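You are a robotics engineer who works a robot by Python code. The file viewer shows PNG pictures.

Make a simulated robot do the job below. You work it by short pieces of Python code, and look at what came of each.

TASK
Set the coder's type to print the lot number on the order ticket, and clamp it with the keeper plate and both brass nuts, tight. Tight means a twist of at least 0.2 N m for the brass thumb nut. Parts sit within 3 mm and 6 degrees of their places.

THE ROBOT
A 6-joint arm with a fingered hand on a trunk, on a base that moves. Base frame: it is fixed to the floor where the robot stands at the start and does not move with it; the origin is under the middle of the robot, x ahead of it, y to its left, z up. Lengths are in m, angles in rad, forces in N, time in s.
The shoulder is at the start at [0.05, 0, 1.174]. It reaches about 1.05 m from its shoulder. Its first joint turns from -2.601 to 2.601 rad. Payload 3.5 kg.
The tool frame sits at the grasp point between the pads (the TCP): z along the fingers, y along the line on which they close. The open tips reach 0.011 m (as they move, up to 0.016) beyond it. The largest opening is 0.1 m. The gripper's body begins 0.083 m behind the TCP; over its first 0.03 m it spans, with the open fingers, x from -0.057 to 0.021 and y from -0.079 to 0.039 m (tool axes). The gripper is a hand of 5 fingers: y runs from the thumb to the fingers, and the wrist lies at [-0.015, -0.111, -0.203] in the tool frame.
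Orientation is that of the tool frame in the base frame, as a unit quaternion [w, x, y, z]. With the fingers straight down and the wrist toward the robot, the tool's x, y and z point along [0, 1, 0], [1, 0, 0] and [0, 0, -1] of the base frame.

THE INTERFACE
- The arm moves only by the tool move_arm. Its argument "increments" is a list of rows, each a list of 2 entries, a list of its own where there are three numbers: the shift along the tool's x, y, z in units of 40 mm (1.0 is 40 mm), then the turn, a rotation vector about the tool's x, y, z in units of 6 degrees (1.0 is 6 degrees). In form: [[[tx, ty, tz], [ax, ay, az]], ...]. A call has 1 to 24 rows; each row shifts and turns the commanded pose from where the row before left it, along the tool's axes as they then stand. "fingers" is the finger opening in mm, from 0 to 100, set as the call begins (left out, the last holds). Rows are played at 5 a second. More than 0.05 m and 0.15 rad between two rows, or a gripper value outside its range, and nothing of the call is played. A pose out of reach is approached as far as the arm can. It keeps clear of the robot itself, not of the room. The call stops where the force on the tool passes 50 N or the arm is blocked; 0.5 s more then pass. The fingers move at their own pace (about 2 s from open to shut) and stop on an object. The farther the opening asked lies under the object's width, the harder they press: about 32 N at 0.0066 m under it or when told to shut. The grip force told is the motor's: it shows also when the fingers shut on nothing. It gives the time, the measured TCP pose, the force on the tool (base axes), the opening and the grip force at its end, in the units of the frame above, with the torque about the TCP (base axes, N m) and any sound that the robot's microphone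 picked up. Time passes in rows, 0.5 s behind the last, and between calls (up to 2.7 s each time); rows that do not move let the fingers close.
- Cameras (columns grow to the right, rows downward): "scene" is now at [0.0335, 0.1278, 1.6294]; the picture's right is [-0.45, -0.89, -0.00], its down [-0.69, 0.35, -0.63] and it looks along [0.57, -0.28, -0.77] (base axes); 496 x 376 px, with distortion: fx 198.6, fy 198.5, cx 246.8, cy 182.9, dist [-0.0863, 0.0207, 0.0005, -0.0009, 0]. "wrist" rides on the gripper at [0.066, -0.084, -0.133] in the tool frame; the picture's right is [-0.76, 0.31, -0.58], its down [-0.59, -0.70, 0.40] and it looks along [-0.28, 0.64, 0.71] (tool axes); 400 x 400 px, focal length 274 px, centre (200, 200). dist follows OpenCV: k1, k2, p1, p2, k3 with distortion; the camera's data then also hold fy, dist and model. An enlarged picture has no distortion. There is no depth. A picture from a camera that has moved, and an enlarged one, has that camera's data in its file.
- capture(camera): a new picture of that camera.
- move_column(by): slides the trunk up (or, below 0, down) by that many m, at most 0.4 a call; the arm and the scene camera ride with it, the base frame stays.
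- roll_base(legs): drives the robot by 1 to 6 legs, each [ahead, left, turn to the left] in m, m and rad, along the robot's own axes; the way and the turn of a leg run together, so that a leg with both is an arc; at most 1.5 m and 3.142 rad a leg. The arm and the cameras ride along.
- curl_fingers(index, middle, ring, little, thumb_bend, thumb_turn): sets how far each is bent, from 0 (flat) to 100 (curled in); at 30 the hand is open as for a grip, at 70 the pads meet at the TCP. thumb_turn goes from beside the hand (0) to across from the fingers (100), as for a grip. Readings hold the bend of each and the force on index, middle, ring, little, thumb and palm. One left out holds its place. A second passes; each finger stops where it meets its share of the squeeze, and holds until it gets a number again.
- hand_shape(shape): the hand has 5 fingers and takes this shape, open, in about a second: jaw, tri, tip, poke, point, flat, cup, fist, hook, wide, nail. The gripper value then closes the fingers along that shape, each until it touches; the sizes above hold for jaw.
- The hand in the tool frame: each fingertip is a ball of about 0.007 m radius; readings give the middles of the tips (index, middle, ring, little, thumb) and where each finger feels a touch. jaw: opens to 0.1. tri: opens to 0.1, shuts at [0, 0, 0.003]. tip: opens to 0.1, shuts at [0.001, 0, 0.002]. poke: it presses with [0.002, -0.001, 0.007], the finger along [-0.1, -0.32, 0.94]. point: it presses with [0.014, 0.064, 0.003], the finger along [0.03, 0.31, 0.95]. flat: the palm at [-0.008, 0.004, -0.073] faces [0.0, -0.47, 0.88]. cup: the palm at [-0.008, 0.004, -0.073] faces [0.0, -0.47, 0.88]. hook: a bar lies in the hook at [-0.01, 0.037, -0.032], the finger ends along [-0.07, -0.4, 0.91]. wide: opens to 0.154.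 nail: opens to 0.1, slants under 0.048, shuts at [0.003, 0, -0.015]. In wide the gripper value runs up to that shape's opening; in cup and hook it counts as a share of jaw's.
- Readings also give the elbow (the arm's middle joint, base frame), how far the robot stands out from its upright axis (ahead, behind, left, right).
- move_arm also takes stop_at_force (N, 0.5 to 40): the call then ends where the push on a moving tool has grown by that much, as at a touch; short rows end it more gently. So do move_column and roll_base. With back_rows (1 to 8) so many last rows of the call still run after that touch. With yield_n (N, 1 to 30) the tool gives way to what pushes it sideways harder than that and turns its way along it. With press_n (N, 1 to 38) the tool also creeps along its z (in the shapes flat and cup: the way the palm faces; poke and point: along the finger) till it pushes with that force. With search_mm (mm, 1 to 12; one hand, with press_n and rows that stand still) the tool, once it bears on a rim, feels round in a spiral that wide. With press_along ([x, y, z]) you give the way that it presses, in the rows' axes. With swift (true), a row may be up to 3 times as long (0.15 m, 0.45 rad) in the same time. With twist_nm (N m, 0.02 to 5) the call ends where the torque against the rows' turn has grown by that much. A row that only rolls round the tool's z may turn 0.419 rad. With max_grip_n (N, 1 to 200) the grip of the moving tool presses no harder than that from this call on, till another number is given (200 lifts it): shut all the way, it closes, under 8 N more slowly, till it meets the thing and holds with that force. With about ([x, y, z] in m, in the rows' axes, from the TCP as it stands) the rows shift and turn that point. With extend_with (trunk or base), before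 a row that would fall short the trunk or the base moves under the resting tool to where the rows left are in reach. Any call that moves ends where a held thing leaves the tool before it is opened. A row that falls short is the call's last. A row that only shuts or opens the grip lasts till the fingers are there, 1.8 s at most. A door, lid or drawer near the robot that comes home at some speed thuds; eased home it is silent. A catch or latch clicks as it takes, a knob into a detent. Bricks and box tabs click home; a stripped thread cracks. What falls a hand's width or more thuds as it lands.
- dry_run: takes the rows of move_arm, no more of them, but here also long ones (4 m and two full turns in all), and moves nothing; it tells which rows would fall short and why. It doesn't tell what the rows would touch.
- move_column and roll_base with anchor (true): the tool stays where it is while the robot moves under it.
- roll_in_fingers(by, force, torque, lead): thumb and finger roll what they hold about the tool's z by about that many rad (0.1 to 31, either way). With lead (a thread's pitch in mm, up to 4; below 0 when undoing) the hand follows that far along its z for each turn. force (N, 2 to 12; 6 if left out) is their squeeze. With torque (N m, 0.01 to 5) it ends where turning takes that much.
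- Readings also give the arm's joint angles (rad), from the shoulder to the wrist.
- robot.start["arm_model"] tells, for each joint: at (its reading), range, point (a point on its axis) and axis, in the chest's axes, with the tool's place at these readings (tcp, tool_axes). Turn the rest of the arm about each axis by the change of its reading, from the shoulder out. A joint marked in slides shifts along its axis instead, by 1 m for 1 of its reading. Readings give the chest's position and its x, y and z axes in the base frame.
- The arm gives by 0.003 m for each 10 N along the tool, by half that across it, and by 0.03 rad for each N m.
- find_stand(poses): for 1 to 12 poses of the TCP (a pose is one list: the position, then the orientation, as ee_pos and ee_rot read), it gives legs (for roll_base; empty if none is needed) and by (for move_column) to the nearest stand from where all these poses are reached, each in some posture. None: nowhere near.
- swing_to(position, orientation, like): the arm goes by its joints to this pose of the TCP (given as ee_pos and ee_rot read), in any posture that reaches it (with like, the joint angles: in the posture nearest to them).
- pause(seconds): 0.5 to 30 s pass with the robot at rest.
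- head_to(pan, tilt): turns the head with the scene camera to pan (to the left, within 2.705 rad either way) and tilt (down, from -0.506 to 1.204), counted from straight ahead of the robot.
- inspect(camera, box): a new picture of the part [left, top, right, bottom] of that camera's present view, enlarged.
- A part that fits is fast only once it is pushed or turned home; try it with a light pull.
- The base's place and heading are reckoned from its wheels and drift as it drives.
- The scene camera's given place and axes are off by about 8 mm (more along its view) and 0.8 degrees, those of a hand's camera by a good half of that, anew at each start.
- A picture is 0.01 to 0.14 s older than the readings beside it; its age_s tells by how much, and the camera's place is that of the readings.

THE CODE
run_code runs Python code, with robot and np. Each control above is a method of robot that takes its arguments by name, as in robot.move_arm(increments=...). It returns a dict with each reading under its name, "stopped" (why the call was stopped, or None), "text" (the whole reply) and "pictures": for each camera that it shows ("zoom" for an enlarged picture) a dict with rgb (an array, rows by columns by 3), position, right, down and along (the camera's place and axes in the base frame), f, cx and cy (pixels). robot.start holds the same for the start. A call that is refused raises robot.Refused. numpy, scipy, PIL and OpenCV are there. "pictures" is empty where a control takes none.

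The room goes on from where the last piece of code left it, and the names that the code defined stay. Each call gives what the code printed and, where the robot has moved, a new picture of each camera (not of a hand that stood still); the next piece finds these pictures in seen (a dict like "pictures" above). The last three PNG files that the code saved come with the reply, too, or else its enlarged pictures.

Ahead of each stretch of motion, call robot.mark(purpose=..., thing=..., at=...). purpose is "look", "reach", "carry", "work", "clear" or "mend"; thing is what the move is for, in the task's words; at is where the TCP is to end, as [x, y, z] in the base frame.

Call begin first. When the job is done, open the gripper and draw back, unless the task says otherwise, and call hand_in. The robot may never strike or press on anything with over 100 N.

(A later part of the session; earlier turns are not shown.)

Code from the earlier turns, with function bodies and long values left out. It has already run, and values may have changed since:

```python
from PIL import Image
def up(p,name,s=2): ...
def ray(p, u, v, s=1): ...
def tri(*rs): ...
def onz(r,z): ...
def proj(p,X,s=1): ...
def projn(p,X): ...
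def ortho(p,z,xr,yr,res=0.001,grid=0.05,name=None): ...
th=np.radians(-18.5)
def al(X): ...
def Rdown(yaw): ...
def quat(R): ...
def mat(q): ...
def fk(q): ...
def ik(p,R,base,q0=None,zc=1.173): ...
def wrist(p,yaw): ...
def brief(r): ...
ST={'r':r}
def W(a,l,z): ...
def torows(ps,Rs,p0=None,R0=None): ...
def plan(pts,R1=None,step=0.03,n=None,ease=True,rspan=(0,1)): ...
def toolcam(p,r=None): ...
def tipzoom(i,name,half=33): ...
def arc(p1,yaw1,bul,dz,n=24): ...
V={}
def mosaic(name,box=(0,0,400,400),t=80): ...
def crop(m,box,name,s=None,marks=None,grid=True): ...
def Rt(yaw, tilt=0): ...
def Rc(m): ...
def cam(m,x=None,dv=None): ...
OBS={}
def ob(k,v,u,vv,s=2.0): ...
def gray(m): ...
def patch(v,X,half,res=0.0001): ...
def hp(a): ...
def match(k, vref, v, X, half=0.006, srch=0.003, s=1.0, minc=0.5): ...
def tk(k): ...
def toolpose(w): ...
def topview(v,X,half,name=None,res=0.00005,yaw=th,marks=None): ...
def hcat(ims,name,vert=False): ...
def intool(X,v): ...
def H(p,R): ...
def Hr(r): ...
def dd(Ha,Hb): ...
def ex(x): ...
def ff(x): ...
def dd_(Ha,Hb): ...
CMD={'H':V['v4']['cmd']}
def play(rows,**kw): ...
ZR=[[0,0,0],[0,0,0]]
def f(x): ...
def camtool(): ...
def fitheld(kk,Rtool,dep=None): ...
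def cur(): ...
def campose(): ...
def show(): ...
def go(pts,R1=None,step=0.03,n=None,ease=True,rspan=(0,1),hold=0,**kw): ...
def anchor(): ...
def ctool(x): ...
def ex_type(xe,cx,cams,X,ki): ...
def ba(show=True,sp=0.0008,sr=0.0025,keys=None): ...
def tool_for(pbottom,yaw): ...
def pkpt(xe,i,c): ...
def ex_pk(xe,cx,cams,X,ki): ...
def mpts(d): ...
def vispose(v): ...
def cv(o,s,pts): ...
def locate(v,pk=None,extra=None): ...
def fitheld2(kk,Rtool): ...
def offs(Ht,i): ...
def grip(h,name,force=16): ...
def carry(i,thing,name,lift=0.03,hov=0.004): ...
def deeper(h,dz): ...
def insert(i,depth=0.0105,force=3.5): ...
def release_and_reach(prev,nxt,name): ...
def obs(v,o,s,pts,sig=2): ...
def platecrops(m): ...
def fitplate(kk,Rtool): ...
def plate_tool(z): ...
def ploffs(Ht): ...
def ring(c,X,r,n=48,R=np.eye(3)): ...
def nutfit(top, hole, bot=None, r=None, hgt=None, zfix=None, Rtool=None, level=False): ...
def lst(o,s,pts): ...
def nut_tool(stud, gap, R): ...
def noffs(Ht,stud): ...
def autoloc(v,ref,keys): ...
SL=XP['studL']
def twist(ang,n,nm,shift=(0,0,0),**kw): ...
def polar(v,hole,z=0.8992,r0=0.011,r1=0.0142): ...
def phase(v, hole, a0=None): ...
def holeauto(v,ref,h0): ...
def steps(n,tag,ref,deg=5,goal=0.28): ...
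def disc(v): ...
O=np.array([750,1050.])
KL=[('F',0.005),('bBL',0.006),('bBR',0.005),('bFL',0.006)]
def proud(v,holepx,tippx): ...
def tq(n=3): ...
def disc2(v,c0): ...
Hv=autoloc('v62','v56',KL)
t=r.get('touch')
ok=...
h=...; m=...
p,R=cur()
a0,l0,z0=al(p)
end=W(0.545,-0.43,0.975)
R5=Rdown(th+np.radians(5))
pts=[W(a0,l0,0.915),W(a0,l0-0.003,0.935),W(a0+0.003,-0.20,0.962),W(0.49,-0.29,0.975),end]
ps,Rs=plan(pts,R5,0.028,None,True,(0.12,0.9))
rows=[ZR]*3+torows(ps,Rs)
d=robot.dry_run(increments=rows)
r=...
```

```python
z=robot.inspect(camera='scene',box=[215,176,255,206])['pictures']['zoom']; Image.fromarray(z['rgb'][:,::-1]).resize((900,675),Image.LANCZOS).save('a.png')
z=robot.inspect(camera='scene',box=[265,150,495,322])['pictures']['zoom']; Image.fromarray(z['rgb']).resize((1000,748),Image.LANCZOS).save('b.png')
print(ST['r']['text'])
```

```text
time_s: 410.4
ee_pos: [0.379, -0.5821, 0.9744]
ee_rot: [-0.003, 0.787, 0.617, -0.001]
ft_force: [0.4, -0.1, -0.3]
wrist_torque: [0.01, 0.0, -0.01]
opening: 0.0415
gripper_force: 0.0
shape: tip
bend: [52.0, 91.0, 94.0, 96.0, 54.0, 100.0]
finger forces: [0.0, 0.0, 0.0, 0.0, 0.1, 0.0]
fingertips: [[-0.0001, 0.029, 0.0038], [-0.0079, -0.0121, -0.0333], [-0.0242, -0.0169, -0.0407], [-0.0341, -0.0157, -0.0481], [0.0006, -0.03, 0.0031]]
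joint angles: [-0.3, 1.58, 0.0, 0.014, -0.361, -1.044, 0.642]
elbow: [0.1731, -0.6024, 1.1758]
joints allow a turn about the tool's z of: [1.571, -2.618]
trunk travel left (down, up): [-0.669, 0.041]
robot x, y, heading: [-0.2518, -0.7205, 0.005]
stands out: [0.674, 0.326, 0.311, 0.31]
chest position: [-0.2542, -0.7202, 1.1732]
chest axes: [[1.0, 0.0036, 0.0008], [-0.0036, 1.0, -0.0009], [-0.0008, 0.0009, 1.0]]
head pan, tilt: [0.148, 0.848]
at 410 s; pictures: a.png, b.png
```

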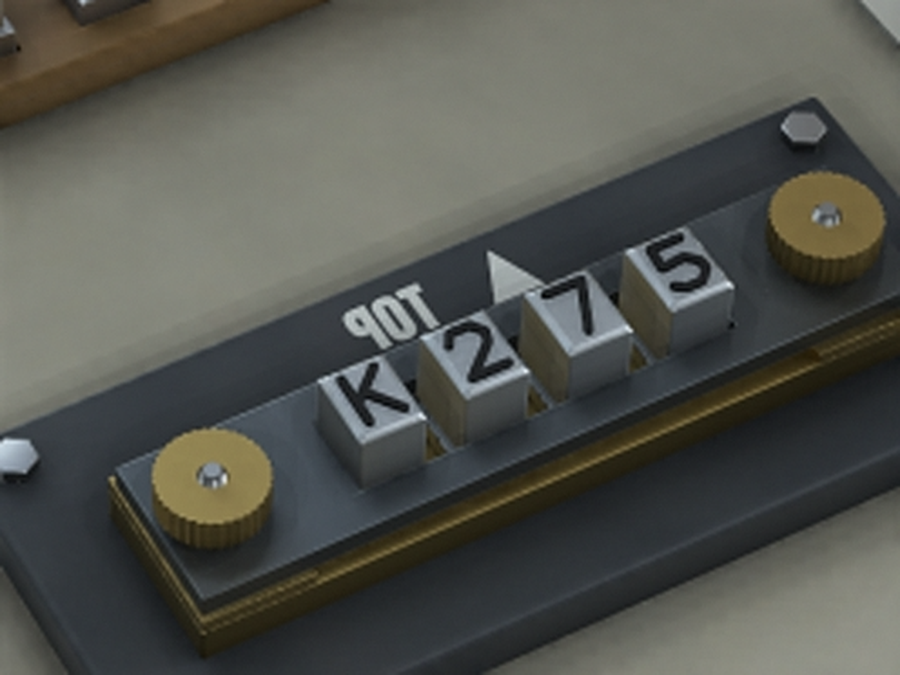

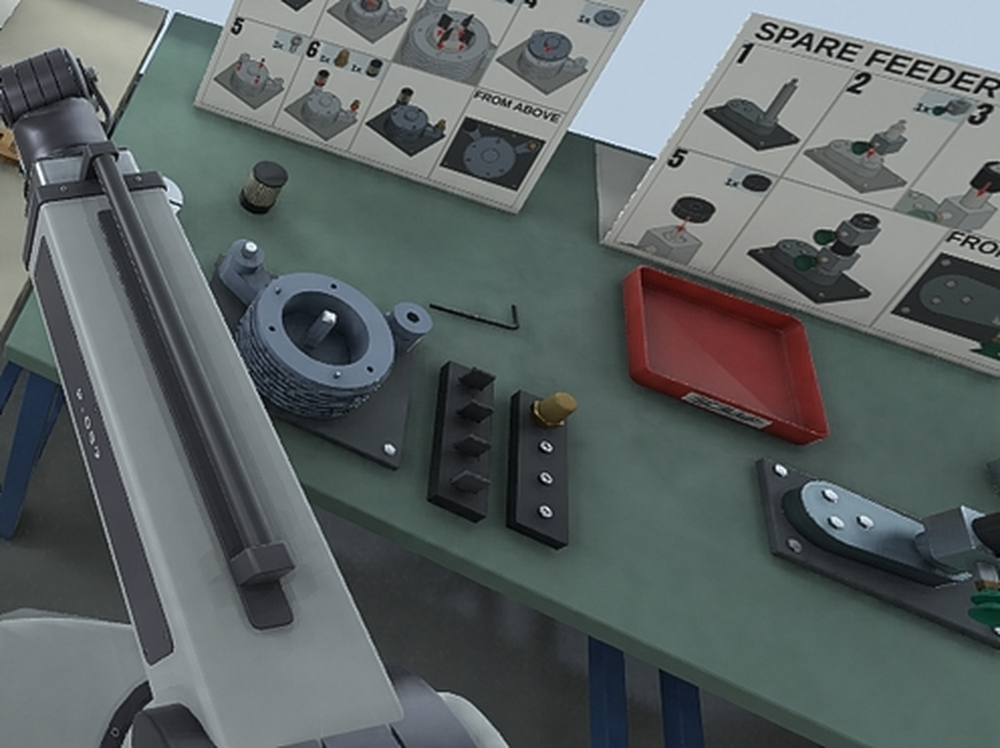

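Request:
hand_in()

```text
Handed in.
```

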